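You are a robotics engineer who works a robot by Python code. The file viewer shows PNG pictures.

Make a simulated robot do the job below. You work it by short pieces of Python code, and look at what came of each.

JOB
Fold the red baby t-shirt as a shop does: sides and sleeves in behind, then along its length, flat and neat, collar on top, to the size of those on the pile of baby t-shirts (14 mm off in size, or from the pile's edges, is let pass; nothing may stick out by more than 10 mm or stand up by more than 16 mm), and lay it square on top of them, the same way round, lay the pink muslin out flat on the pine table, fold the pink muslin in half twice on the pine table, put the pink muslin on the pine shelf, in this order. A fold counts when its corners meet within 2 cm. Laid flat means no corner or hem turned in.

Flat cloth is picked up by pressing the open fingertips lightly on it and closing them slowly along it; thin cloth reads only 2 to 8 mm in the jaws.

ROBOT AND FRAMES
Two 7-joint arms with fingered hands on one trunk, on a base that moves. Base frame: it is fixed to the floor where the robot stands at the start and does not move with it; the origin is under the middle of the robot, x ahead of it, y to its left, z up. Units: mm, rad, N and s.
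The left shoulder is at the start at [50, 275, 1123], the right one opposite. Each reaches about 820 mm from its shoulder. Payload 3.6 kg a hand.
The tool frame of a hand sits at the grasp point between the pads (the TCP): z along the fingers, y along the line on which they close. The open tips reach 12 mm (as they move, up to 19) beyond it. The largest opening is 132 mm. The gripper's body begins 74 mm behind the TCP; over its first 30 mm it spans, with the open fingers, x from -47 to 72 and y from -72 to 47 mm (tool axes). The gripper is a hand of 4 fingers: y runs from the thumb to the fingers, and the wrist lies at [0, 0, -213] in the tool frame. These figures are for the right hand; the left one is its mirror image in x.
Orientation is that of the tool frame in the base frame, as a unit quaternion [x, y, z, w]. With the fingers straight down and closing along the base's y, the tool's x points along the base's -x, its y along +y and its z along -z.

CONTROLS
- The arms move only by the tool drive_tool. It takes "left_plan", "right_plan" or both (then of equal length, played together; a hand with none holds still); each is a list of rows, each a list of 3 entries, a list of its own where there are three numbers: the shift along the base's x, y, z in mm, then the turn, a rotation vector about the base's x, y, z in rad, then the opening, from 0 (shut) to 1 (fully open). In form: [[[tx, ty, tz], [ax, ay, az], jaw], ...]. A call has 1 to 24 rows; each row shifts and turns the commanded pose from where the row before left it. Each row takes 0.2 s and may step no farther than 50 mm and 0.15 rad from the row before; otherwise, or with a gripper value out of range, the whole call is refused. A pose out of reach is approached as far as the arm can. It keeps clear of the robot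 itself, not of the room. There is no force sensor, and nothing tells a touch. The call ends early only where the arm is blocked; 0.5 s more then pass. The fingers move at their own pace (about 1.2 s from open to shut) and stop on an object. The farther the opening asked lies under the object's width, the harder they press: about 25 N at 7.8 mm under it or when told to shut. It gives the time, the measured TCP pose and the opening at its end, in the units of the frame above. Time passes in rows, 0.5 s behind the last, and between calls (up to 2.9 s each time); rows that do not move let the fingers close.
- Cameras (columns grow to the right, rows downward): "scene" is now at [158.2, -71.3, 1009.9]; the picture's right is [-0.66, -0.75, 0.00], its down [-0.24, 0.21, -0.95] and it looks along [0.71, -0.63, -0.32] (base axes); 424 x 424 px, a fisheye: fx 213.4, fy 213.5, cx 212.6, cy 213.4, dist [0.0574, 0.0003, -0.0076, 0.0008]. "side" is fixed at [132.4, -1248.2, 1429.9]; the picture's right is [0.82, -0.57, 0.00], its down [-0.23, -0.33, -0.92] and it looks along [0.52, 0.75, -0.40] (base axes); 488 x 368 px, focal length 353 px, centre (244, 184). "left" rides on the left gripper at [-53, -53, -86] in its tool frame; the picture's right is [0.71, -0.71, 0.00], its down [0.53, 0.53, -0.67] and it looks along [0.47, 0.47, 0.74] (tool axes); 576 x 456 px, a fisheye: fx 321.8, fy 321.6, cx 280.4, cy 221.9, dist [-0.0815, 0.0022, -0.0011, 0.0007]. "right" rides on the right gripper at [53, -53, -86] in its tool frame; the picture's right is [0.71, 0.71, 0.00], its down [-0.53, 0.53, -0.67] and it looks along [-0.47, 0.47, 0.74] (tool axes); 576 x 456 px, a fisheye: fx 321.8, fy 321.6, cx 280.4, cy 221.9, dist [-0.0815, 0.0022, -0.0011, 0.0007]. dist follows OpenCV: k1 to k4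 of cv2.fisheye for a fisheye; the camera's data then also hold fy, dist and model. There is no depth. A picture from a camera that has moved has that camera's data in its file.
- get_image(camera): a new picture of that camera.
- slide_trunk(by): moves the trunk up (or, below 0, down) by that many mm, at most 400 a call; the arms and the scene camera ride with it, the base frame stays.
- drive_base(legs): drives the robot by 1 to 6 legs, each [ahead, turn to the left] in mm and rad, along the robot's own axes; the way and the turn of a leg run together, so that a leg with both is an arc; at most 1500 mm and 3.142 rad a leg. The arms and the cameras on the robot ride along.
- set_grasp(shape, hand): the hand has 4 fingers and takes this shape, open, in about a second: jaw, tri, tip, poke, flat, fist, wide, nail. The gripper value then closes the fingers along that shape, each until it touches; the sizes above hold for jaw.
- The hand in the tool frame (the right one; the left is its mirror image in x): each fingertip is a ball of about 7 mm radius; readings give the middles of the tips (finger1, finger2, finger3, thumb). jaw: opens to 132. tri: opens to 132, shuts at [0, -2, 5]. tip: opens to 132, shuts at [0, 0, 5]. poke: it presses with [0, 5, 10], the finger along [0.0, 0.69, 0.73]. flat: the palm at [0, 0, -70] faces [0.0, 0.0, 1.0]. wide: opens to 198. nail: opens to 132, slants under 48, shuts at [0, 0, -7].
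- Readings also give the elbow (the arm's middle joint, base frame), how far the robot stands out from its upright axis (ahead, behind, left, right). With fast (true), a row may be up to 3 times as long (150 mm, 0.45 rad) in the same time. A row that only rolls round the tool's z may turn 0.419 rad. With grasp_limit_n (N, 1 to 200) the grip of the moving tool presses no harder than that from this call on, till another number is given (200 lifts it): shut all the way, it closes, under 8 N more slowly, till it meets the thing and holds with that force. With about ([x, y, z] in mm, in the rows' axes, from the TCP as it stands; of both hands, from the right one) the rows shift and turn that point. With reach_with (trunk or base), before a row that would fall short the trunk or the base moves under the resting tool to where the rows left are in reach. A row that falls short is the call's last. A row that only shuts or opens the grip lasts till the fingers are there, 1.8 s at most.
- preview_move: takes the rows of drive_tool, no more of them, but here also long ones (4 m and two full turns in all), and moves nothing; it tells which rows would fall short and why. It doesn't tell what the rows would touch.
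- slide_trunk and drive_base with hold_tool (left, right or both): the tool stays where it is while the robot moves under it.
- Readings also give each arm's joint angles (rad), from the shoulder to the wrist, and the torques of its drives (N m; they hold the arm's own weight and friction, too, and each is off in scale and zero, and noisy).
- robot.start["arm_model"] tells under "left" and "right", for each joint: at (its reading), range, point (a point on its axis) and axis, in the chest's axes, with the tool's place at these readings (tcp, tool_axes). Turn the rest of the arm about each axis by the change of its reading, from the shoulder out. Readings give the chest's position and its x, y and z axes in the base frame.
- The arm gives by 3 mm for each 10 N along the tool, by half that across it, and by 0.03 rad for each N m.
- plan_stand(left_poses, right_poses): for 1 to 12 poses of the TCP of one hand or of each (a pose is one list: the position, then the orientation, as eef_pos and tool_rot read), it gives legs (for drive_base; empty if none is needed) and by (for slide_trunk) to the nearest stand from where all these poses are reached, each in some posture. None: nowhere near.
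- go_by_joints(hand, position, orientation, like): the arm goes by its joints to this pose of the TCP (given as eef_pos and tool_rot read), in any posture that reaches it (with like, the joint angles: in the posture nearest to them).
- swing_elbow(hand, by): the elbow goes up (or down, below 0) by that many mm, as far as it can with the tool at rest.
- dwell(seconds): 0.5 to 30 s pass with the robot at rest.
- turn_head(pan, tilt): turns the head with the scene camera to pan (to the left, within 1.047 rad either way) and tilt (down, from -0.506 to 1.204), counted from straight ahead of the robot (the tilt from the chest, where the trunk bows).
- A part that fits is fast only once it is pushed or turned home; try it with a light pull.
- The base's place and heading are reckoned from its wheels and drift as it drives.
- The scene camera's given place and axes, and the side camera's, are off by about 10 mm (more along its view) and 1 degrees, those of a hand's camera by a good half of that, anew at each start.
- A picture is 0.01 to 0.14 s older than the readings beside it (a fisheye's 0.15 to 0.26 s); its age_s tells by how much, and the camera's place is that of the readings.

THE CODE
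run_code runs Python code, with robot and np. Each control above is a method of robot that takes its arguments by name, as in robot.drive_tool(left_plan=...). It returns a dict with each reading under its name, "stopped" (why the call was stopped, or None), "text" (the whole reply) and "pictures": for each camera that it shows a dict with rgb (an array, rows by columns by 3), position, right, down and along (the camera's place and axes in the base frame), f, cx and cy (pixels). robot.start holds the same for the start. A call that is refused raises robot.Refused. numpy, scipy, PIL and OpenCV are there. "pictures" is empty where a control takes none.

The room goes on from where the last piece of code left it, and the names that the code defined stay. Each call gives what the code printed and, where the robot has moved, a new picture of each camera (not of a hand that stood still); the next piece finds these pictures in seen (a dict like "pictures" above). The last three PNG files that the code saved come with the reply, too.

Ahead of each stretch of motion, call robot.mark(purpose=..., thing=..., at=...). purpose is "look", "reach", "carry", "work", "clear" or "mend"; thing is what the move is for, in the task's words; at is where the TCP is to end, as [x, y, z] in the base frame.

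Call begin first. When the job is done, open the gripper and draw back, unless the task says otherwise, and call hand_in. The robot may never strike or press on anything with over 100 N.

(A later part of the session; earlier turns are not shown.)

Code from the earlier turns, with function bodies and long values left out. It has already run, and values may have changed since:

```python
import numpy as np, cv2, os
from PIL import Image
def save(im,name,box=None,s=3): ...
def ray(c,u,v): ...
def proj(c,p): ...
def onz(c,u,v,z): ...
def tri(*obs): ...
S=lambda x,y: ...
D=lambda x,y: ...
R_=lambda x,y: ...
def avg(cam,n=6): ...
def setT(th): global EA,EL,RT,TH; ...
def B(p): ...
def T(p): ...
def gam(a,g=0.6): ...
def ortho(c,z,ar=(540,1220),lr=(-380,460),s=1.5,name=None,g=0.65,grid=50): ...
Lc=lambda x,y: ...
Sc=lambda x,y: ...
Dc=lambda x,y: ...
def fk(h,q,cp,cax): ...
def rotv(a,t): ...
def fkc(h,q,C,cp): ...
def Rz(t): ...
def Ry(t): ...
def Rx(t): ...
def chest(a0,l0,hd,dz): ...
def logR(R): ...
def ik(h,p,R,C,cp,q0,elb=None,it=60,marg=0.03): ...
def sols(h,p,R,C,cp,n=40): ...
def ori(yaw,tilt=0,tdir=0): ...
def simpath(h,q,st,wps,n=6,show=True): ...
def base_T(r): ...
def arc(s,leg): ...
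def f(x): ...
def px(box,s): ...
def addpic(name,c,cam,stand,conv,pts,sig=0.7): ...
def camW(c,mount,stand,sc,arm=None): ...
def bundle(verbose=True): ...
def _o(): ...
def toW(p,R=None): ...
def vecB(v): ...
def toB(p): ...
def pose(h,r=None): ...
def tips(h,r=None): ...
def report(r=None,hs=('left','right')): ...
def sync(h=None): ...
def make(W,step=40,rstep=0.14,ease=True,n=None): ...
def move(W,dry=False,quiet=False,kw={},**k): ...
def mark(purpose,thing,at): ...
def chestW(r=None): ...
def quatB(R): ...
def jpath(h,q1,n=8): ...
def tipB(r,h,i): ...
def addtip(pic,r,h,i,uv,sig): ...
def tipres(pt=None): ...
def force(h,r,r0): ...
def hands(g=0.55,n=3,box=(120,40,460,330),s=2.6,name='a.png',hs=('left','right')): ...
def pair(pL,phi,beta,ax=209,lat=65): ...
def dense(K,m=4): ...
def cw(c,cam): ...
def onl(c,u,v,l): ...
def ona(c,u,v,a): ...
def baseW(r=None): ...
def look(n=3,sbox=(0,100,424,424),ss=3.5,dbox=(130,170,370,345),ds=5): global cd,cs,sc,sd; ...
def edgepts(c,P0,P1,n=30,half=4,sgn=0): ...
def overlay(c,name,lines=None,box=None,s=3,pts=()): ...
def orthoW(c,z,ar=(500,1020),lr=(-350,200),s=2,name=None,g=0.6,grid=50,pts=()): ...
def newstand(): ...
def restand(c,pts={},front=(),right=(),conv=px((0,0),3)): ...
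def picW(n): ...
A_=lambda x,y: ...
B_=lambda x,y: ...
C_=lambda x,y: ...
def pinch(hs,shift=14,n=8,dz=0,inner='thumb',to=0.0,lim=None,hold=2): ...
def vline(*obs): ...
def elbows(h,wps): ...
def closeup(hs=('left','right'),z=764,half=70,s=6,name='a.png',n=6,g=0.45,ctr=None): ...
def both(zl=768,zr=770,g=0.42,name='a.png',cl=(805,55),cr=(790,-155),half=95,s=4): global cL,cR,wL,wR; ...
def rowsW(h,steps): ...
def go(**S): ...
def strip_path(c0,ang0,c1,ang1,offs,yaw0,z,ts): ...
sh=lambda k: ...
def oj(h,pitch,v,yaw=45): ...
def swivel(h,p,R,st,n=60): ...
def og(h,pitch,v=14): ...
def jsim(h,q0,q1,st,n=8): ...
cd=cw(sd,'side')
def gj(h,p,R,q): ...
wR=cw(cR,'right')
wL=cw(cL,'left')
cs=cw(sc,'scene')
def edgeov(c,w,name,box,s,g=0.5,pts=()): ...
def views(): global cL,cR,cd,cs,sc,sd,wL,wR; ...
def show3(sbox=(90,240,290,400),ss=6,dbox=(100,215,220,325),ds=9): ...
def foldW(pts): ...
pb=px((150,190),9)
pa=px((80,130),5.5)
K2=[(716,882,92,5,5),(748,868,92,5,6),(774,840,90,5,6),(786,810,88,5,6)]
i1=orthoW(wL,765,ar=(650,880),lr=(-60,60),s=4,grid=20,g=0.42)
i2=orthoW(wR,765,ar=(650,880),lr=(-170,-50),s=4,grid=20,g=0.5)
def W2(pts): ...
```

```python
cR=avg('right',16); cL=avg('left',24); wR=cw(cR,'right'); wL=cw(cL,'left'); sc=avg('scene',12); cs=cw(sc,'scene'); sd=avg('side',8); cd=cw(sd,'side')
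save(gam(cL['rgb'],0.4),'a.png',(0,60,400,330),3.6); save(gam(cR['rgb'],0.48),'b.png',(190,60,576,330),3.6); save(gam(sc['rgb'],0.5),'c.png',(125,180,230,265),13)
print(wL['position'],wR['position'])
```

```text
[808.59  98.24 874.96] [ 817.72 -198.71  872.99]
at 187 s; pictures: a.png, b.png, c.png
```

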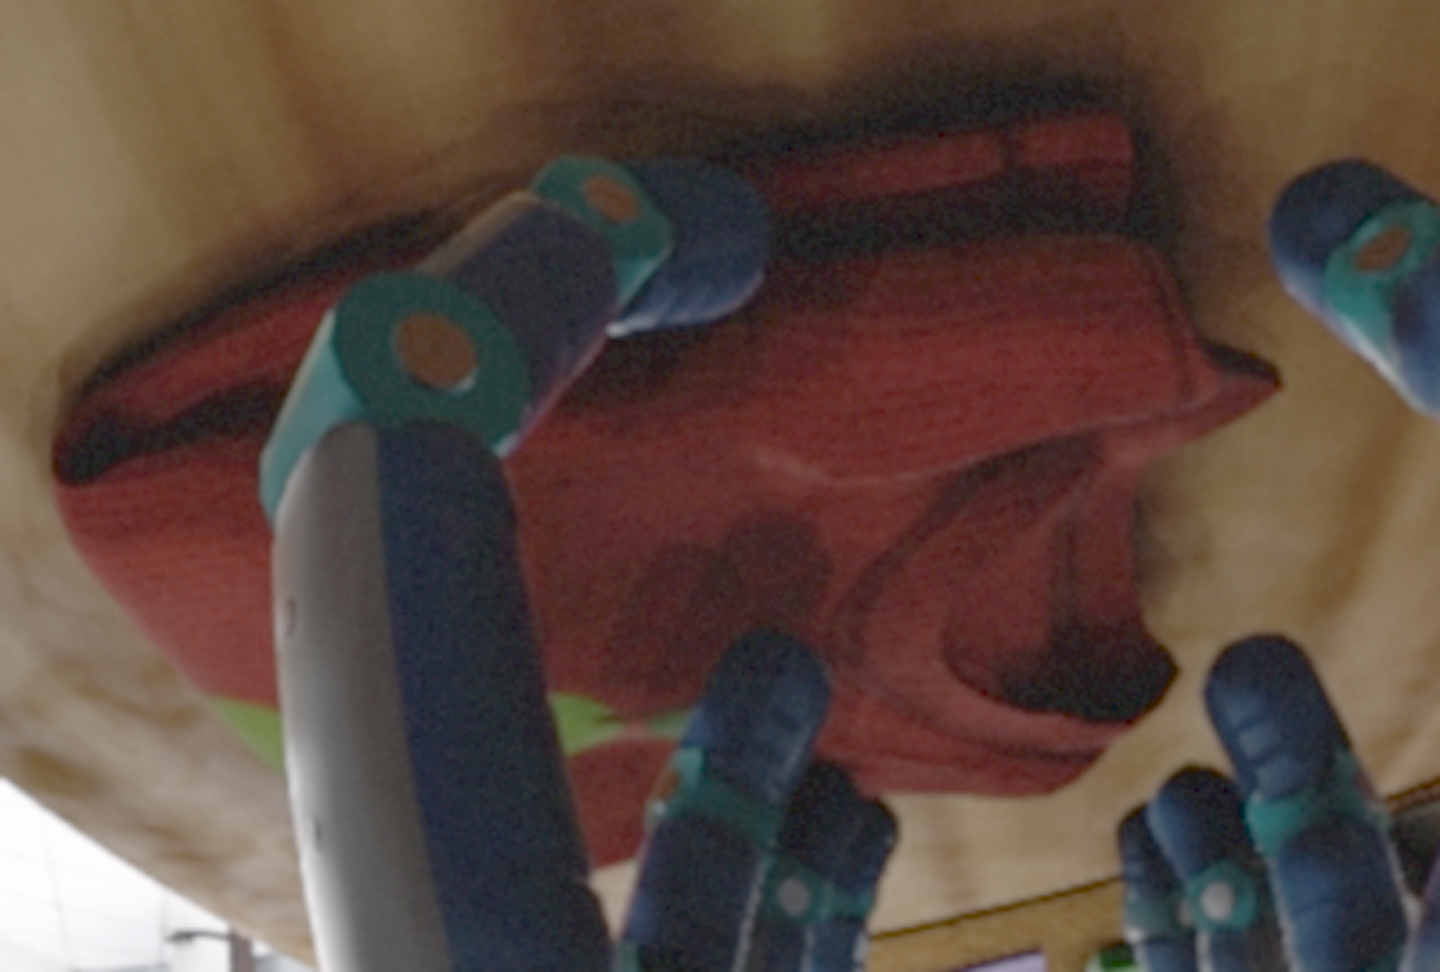

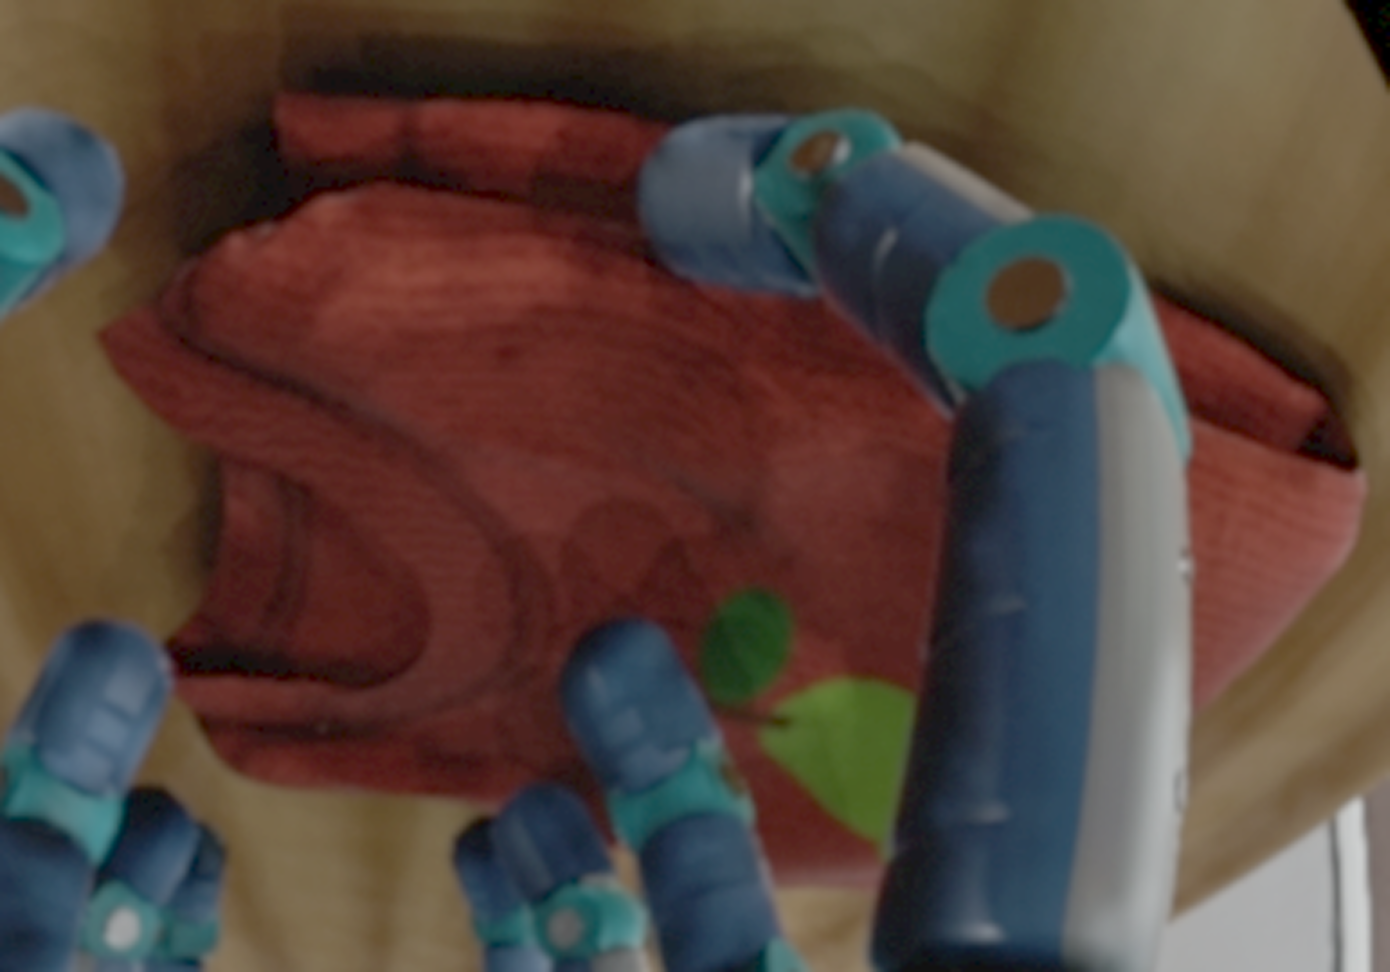

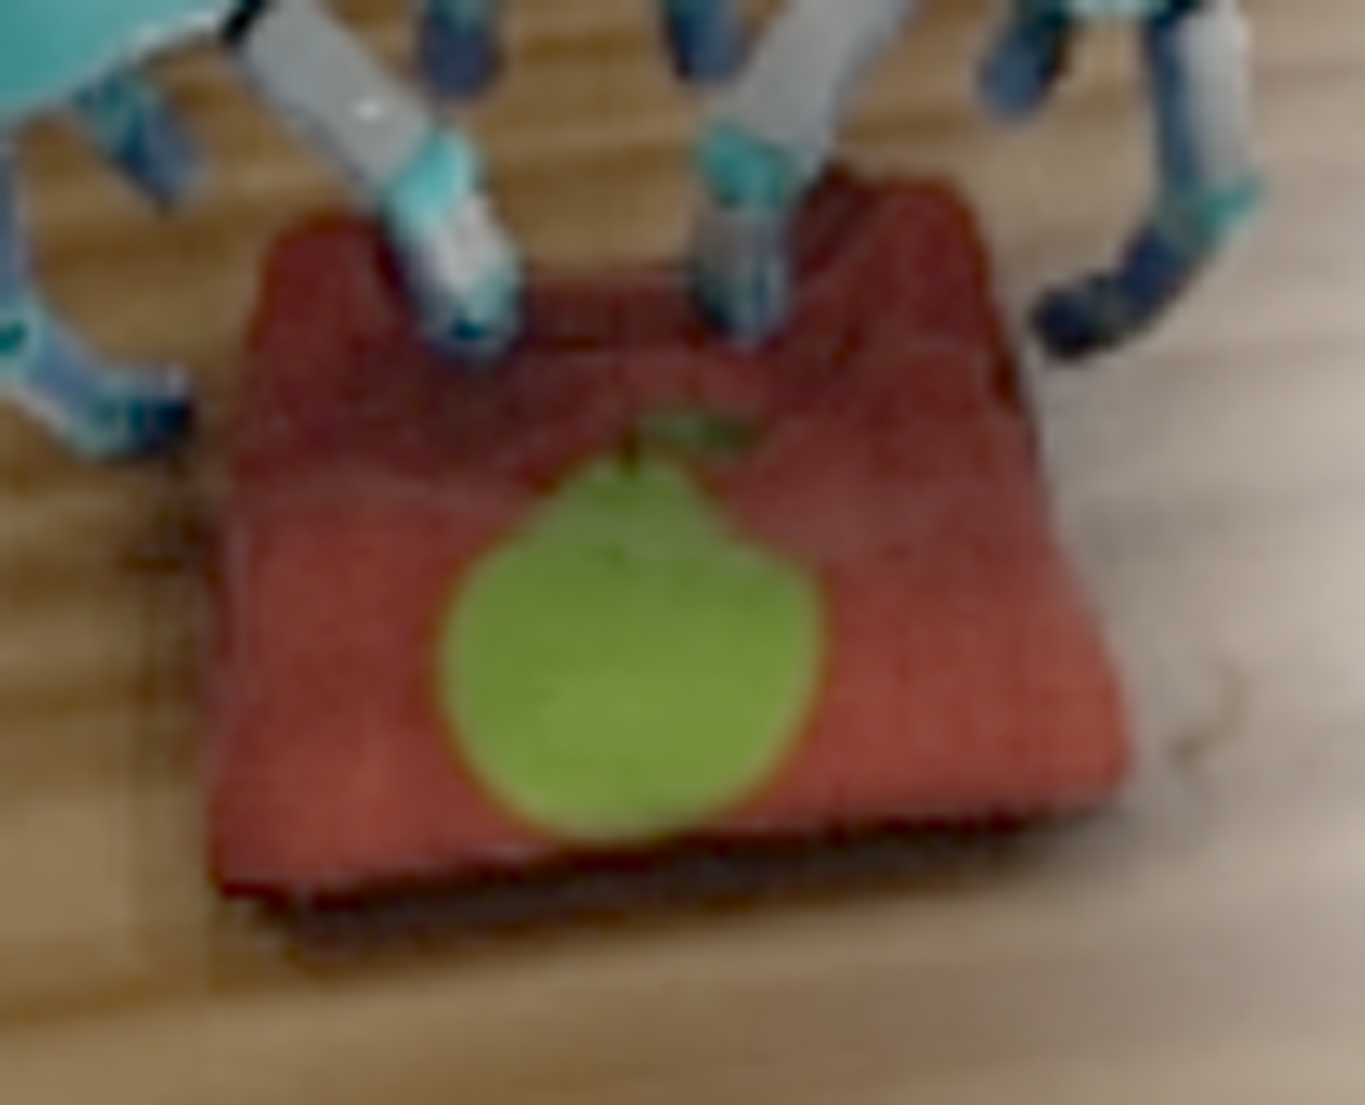

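```python
pl=px((0,60),3.6); pr=px((190,60),3.6); pc=px((125,180),13); pb=px((170,200),10)
F={'neckL':[(wL,*pl(1280,382)),(wR,*pr(165,645))],
'neckR':[(wL,*pl(1178,670)),(wR,*pr(100,337))],
'collar front low':[(wL,*pl(945,645)),(wR,*pr(430,630))],
'collar seam low':[(wL,*pl(838,630)),(wR,*pr(520,610))],
'stem':[(wL,*pl(650,725)),(wR,*pr(720,712)),(cs,*pc(632,435))],
'leaf':[(wR,*pr(748,645)),(cs,*pc(700,432))],
'pear top':[(wL,*pl(615,718)),(wR,*pr(762,730)),(cs,*pc(632,462))],
'shL':[(wL,*pl(1150,255)),(wR,*pr(245,775)),(cs,*pc(285,222))],
'shR':[(wL,*pl(1060,790)),(wR,*pr(235,238)),(cs,*pc(940,182))],
'foldR':[(wR,*pr(1362,480)),(cs,*pc(1128,775)),(cd,*pb(318,735))],
'foldL':[(wL,*pl(58,480)),(cs,*pc(215,880))],
'pear R':[(cs,*pc(822,630)),(cd,*pb(440,590))],
'pear L':[(cs,*pc(440,660)),(cd,*pb(440,478))],
}
for k,v in F.items(): p,e=tri(*v); print(k,p.round(),e)
print('hemL',onz(wL,*pl(1128,110),764).round(),'hemR',onz(wR,*pr(277,97),764).round(), 'back collar mid',onz(wR,*pr(218,540),780).round(),onz(wL,*pl(1137,560),780).round())
print('fold',[onz(cs,*pc(*u),772).round() for u in ((300,895),(620,845),(1000,812))],[onz(cd,*pb(*u),782).round() for u in ((370,480),(352,580),(325,690))])
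```

```text
neckL [871. -18. 783.] [0.2, 0.2]
neckR [868. -99. 784.] [2.0, 2.0]
collar front low [822. -57. 789.] [1.8, 1.8]
collar seam low [808. -56. 782.] [3.5, 3.5]
stem [776. -55. 791.] [3.2, 3.5, 1.1]
leaf [780. -68. 787.] [0.2, 0.2]
pear top [770. -54. 790.] [1.9, 2.7, 1.8]
shL [853.  10. 790.] [6.8, 2.6, 4.7]
shR [ 845. -123.  792.] [4.3, 4.3, 2.5]
foldR [ 692. -125.  775.] [4.0, 2.2, 3.9]
foldL [699.  15. 773.] [1.2, 1.2]
pear R [720. -81. 793.] [3.1, 3.1]
pear L [718. -23. 795.] [0.5, 0.5]
hemL [853.  18. 764.] hemR [ 853. -124.  764.] back collar mid [859. -52. 780.] [855. -60. 780.]
fold [array([694.,   3., 772.]), array([696., -47., 772.]), array([ 692., -106.,  772.])] [array([695.,  -3., 782.]), array([694., -56., 782.]), array([ 690., -109.,  782.])]
at 187 s; pictures: none, as the robot has not moved
```

```python
mark('reach','red baby t-shirt',(764,-55,784))
WT={'left':[((820,15,835),og('left',78,14),0.6),((770,85,860),og('left',86,8),0.85),((725,125,850),ori(135),1)],
    'right':[((820,-108,835),og('right',78,12),0.6),((780,-75,845),ori(0,4,20),0.8),((764,-55,815),ori(-45),0.9)]}
move(WT,dry=True)
PT=strip_path((764,-55),0,(700,-60),90,0,-45,784,np.linspace(0,1,5))
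elbows('right',[w[:2] for w in WT['right']]+PT); elbows('left',[w[:2] for w in WT['left']])
```

```text
rows 14
every row is in reach
left fingertips at the last pose, as now bent (base frame): [[662.0, -266.0, 844.0], [628.0, -315.0, 844.0], [678.0, -349.0, 845.0], [712.0, -300.0, 844.0]]
right fingertips at the last pose, as now bent (base frame): [[592.0, -435.0, 810.0], [642.0, -470.0, 810.0], [608.0, -520.0, 810.0], [558.0, -485.0, 810.0]]
r [ 820. -108.  835.] err 0 elb [ 532. -307. 1028.] wr [ 776. -152. 1041.] [ 0.97  0.13 -0.53  0.96  0.66 -1.41 -1.76]
r [780. -75. 845.] err 0 elb [ 531. -248. 1045.] wr [ 766.  -80. 1059.] [ 1.06 -0.05 -0.46  0.84  0.47 -1.64 -0.9 ]
r [764. -55. 815.] err 0 elb [ 523. -213. 1054.] wr [ 764.  -55. 1030.] [ 1.09 -0.17 -0.33  0.62  0.34 -1.58 -0.17]
r [764. -55. 784.] err 0 elb [ 524. -202. 1064.] wr [764. -55. 999.] [ 1.13 -0.2  -0.33  0.43  0.34 -1.44 -0.2 ]
r [748. -56. 784.] err 0 elb [ 513. -221. 1032.] wr [748. -56. 999.] [ 1.01 -0.16 -0.42  0.67  0.36 -1.55 -0.53]
r [732. -58. 784.] err 0 elb [ 505. -237. 1013.] wr [732. -57. 999.] [ 0.94 -0.12 -0.51  0.83  0.41 -1.61 -0.86]
r [716. -59. 784.] err 0 elb [ 501. -252. 1001.] wr [716. -59. 999.] [ 0.89 -0.07 -0.59  0.96  0.47 -1.65 -1.19]
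r [700. -60. 784.] err 0 elb [ 499. -268.  993.] wr [700. -60. 999.] [ 0.86 -0.02 -0.68  1.07  0.54 -1.68 -1.5 ]
l [820.  15. 835.] err 0 elb [ 525.  209. 1021.] wr [ 777.   67. 1039.] [ 0.94  0.11 -0.45  0.97  0.62 -1.41 -1.82]
l [770.  85. 860.] err 0 elb [ 513.  259. 1005.] wr [ 755.  115. 1072.] [ 0.85  0.24 -0.43  1.27  0.67 -1.75 -1.75]
l [725. 125. 850.] err 0 elb [495. 284. 989.] wr [ 725.  125. 1065.] [ 0.77  0.31 -0.48  1.44  0.65 -1.92 -1.69]
at 187 s; pictures: scene, side
```

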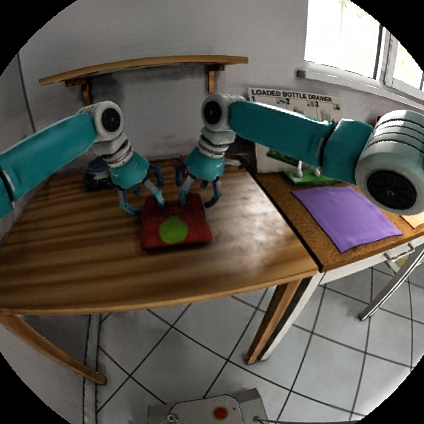

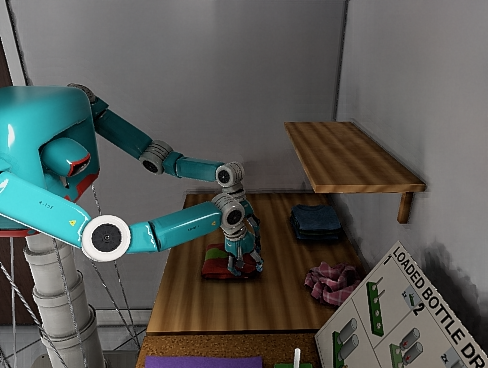

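```python
WT['left'][-1]=((725,120,845),og('left',84,8),1)
r0=move(WT,quiet=True)
r=move({'right':[((764,-55,786),None,None)]},n=4); print(force('right',r,r0).round(1), r['right_fingertips'])
views(); save(gam(sc['rgb'],0.5),'a.png',(110,160,250,275),9); save(gam(sd['rgb'],0.55),'b.png',(180,215,280,295),12); save(gam(cR['rgb'],0.42),'c.png',(0,0,576,400),2.3)
```

```text
t 192.1 stopped None
right tcp [763.9 -54.8 786.1] z [ 0. -0. -1.] y [ 0.71  0.71 -0.  ] w 119.1 elb [ 526. -209. 1064.] q [ 1.14 -0.17 -0.49  0.46  0.49 -1.44 -0.16]
    tips [[0.2, 66.5, 5.8], [0.3, -66.1, 5.1]] tq [13.43 -0.07  2.39  3.43  0.08  0.09  0.02]
[ 0.7 -0.4  1.5] [[65.2, -0.1, 6.0], [0.2, 66.5, 5.8], [-66.9, -0.4, 5.1], [0.3, -66.1, 5.1]]
at 192 s; pictures: scene, right, left, side, a.png, b.png, c.png
```

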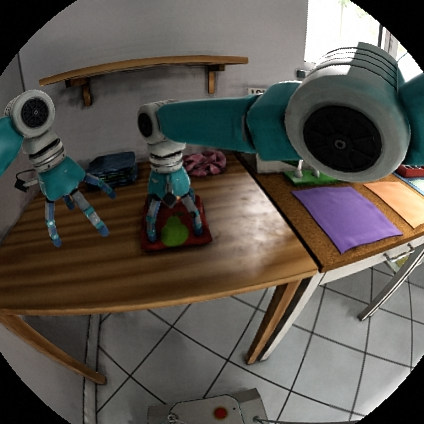

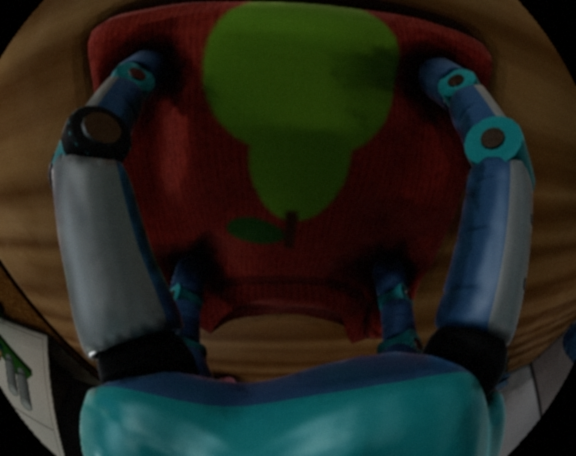

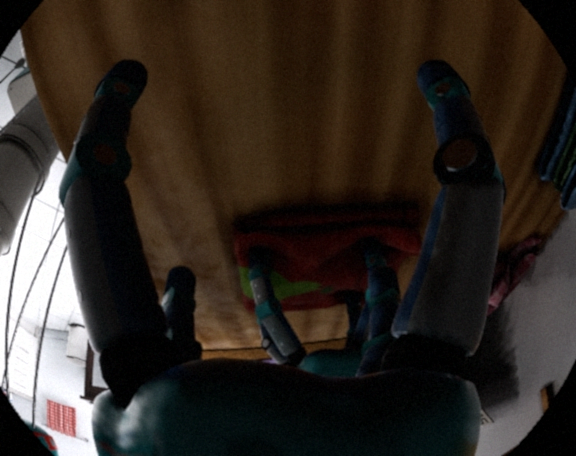

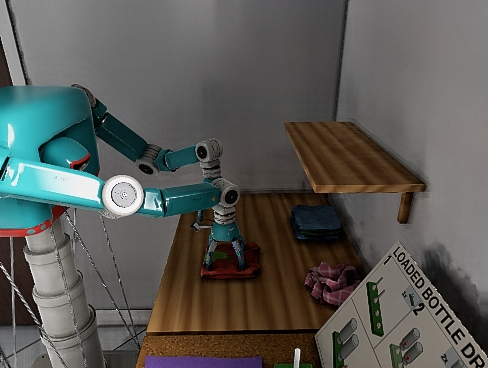

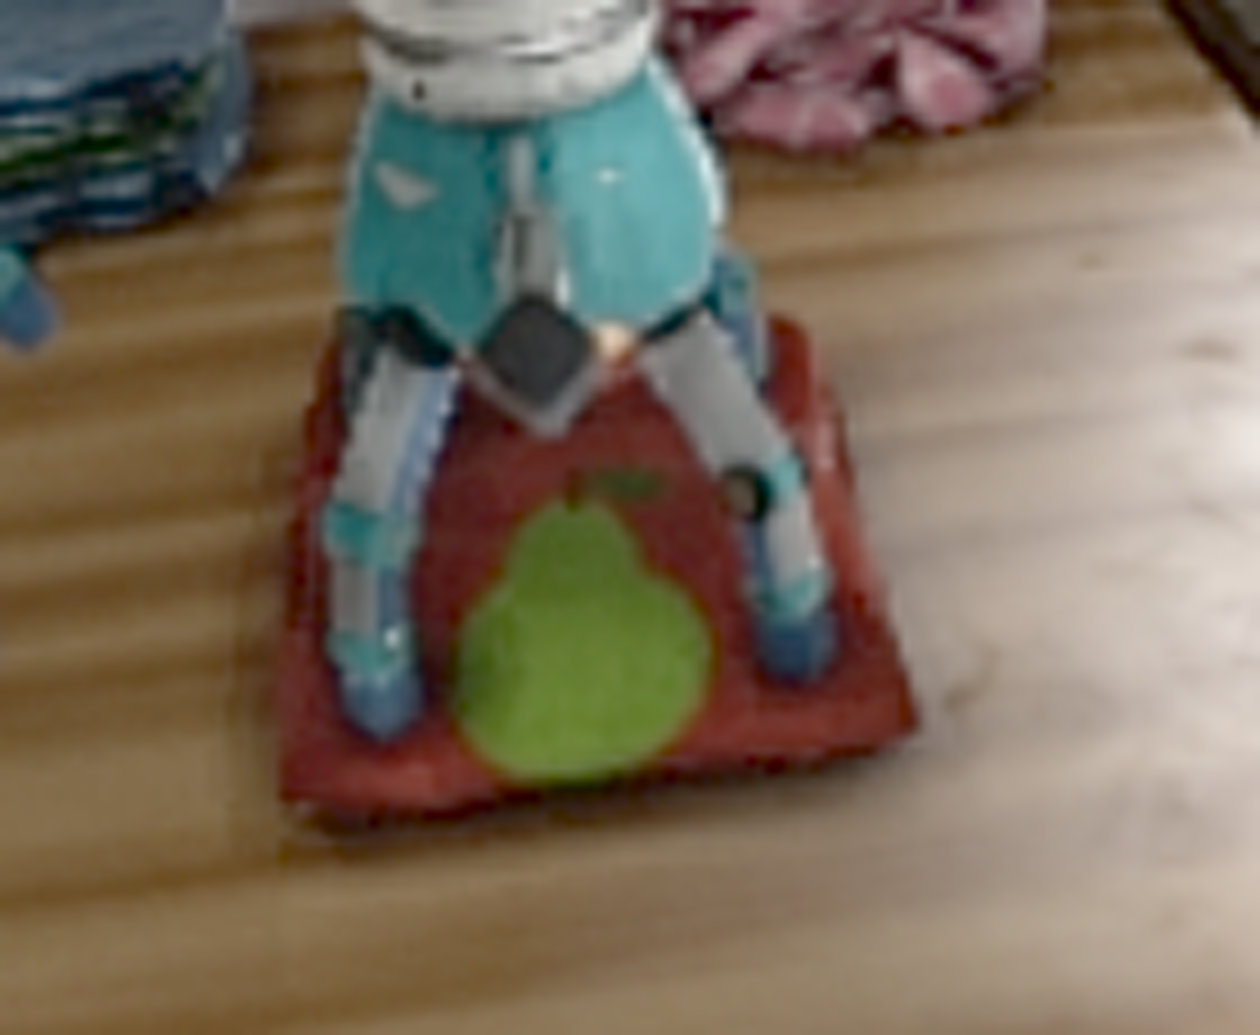

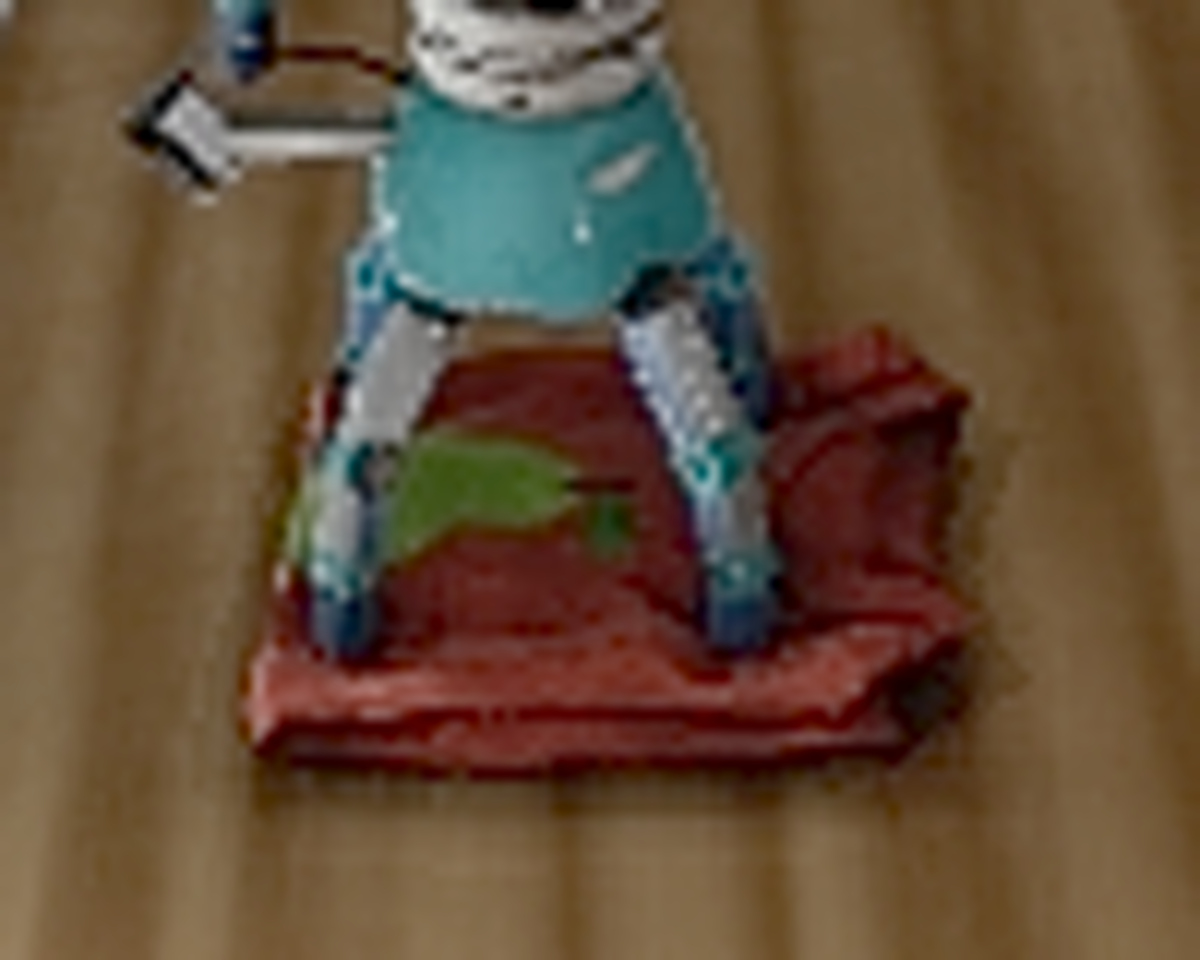

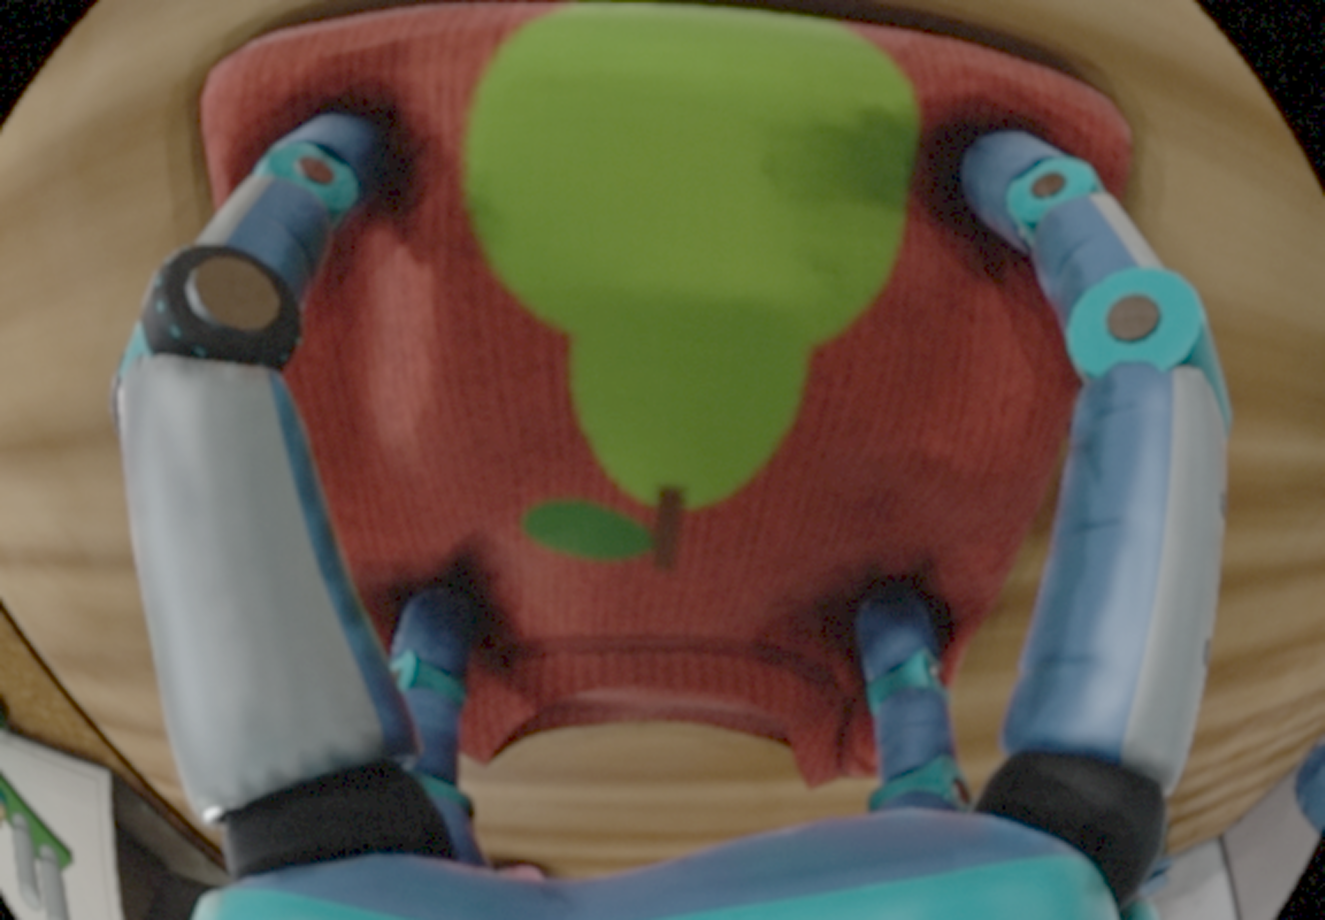

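```python
mark('work','red baby t-shirt',(700,-60,781))
r=move({'right':[((764,-55,780.5),None,None)]},n=2,quiet=True); print(force('right',r,r0).round(1), pose('right')[0])
PT=strip_path((764,-55),0,(700,-60),90,0,-45,780.5,np.linspace(0,1,5))
r=move({'right':[(p,R,None) for p,R in PT[1:]]},rstep=0.125); print(force('right',r,r0).round(1))
views(); save(gam(sc['rgb'],0.5),'a.png',(90,170,250,300),8); save(gam(sd['rgb'],0.55),'b.png',(150,205,260,300),11)
i1=orthoW(wL,768,ar=(600,800),lr=(-60,80),s=4.5,grid=20,g=0.42); i2=orthoW(wR,775,ar=(600,800),lr=(-170,50),s=4.5,grid=20,g=0.5)
Image.fromarray(np.hstack([i1,i2])).save('c.png')
```

```text
[0.2 0.4 3.6] [764.04 -54.66 782.2 ]
t 196.9 stopped None
right tcp [700.2 -59.5 781.6] z [-0.  0. -1.] y [-0.7   0.71  0.  ] w 117.9 elb [ 523. -290. 1020.] q [ 0.98  0.09 -0.95  1.07  0.83 -1.55 -1.36]
    tips [[0.1, 66.1, 4.7], [0.3, -66.1, 5.1]] tq [11.42  0.25  3.74  2.16  0.27  0.07 -0.14]
[-1.4 -1.1  6.1]
at 197 s; pictures: scene, right, side, a.png, b.png, c.png
```

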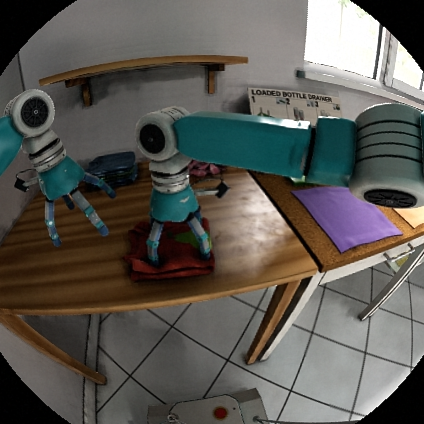

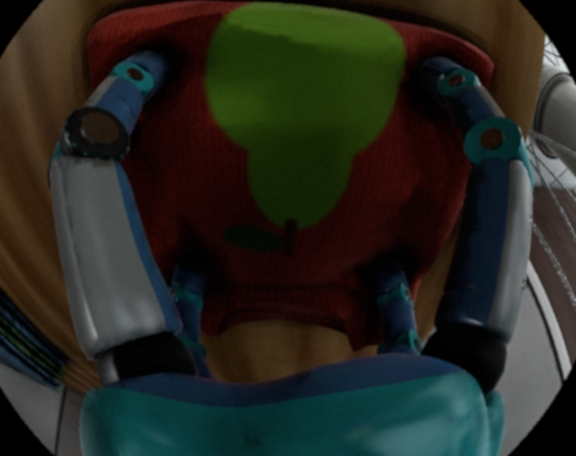

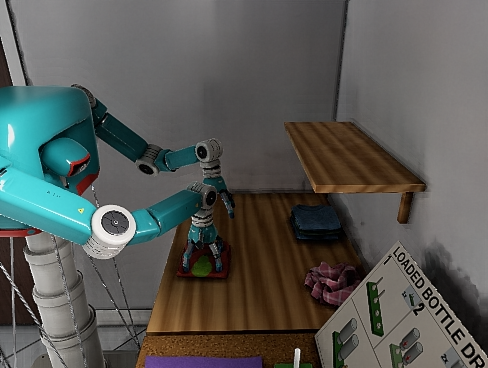

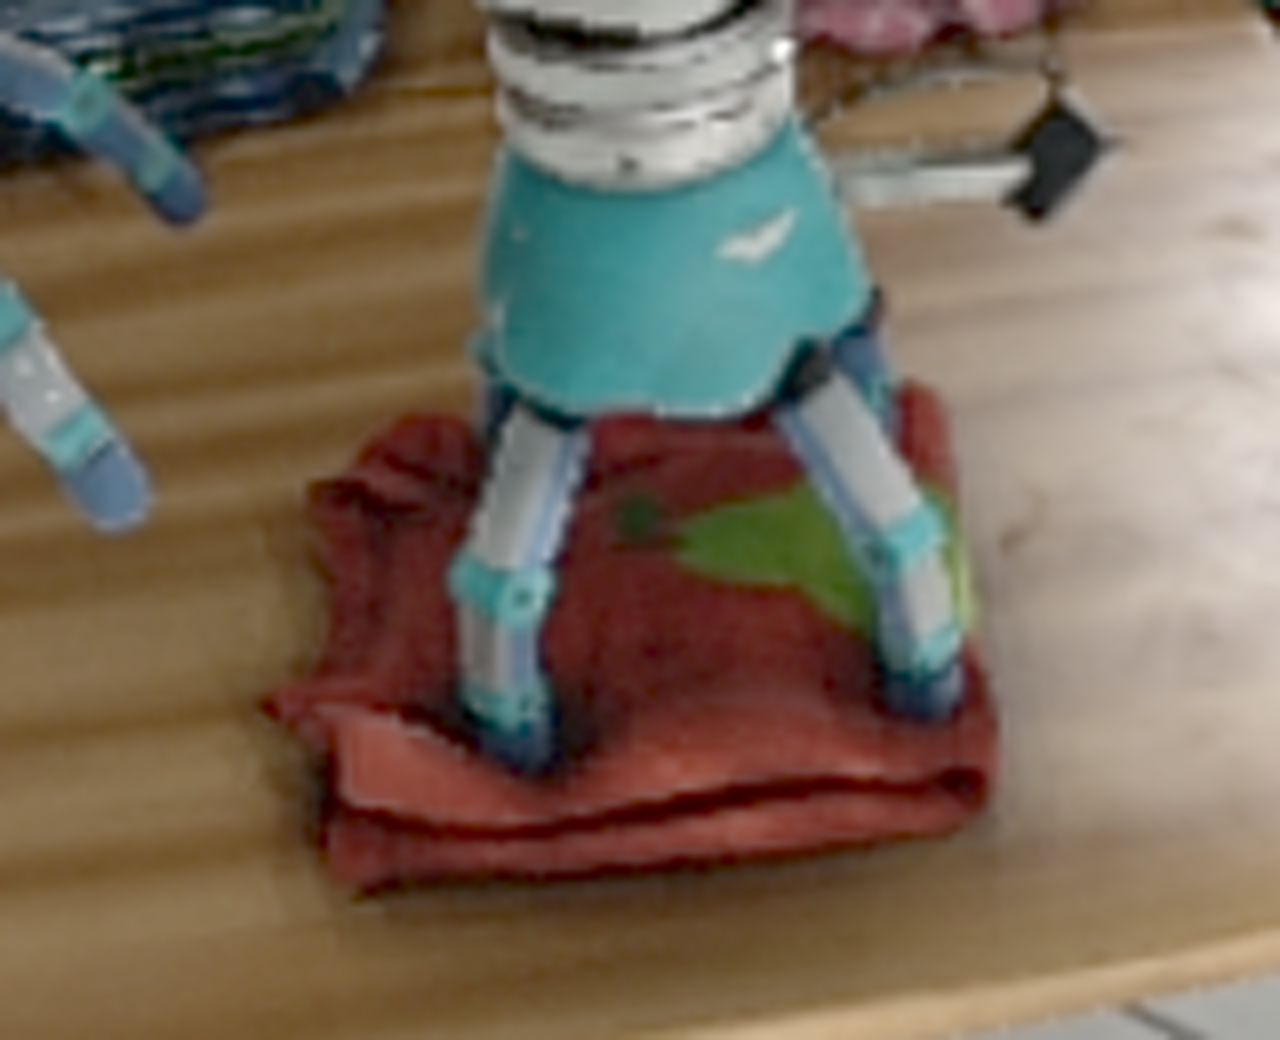

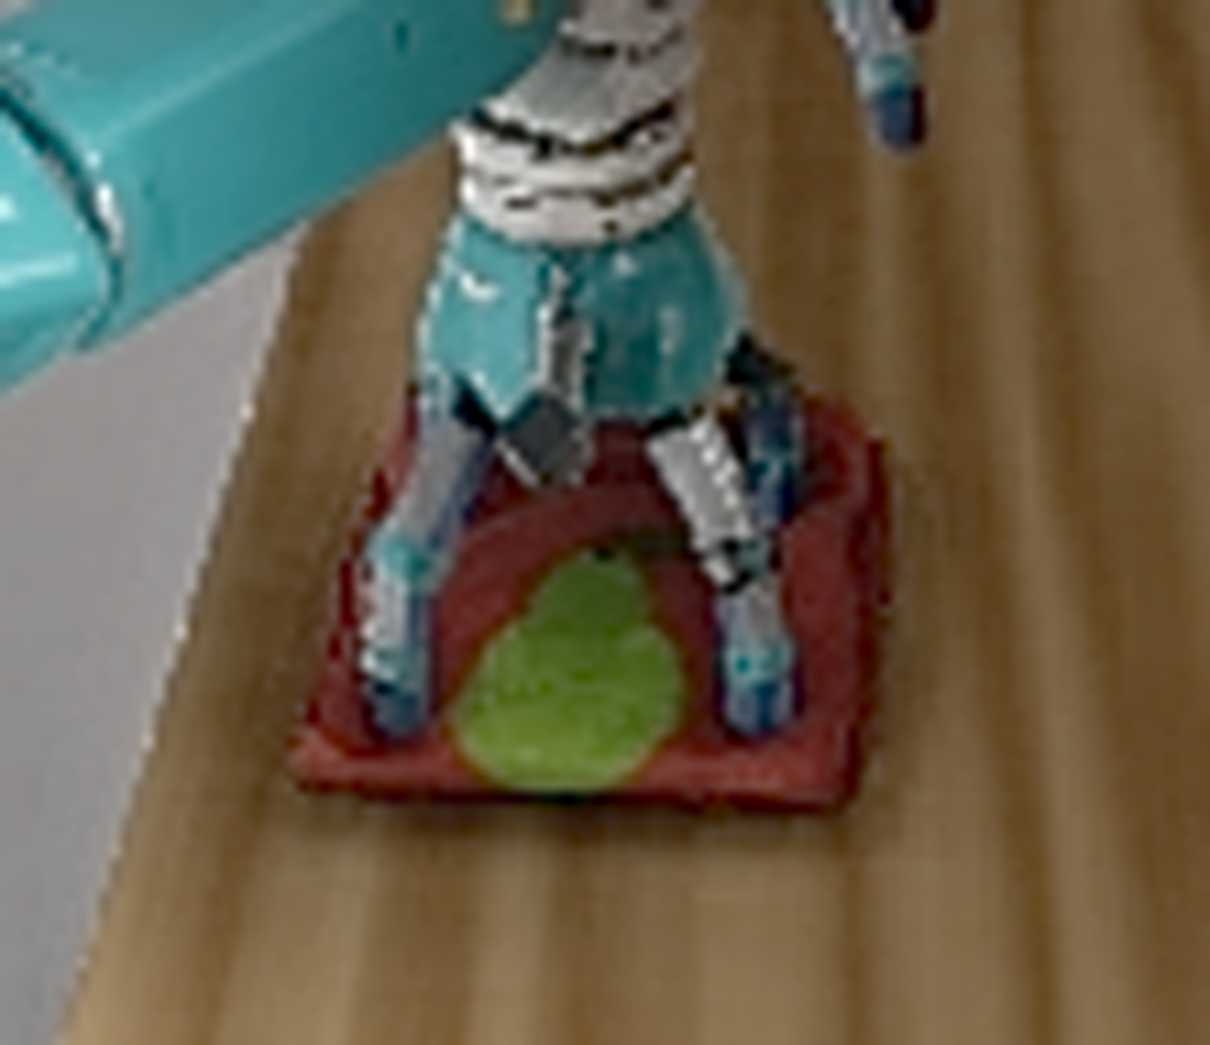

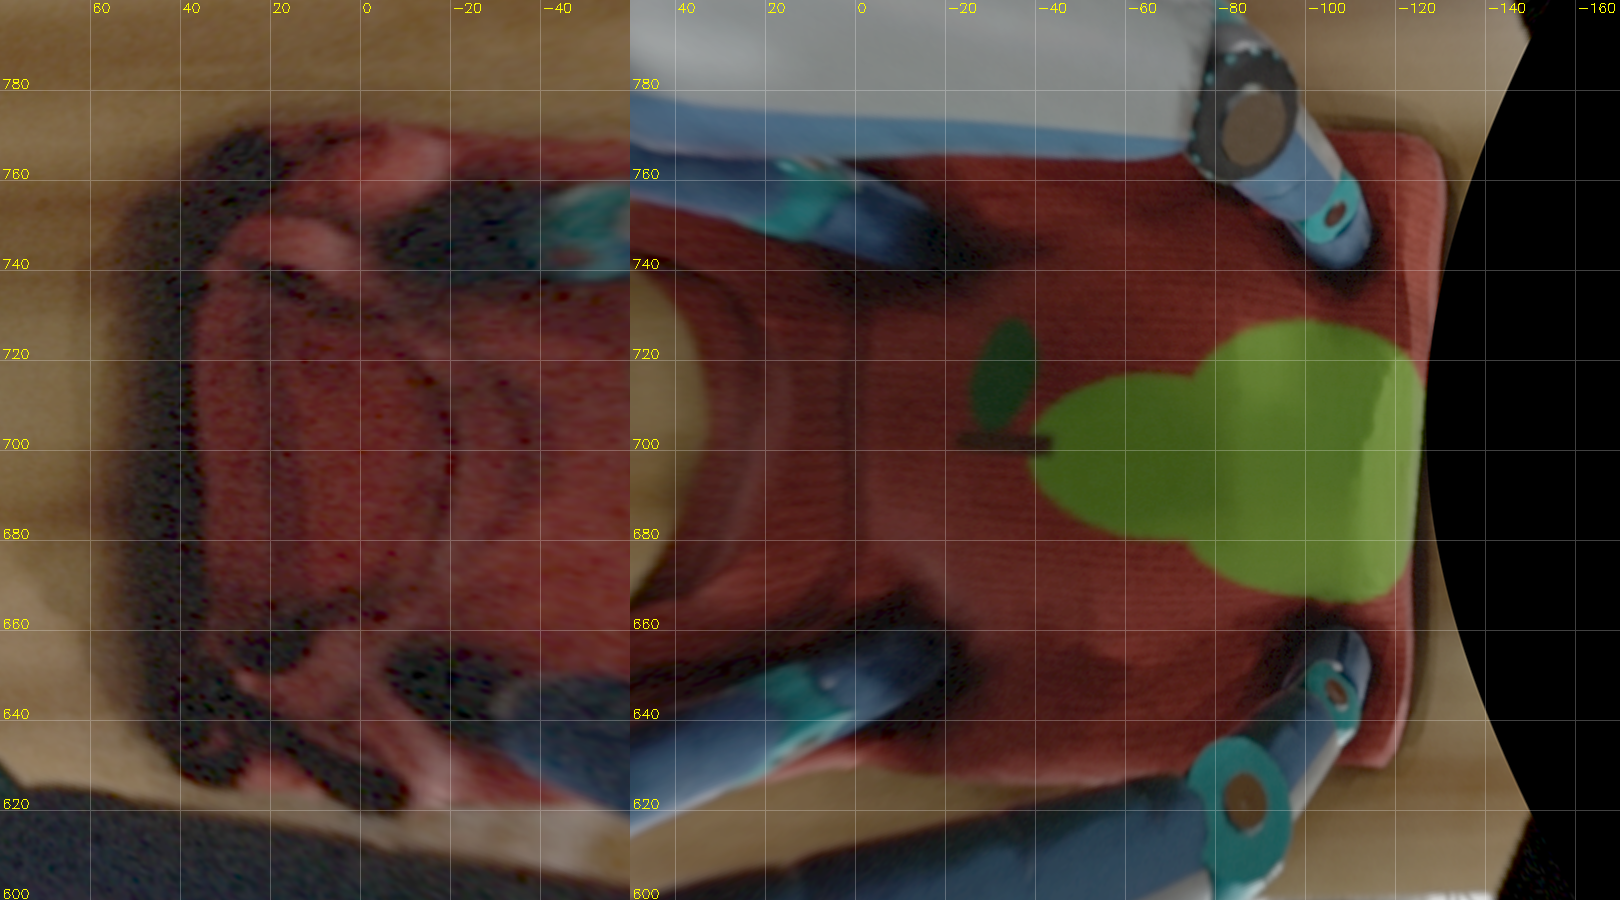

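```python
cL=avg('left',30); wL=cw(cL,'left'); save(gam(cL['rgb'],0.4),'a.png',(130,180,400,380),5.5)
sc=avg('scene',16); cs=cw(sc,'scene'); save(gam(sc['rgb'],0.45),'b.png',(112,212,172,292),14); print(wL['position'])
```

```text
[716.83 205.95 925.43]
at 197 s; pictures: a.png, b.png
```

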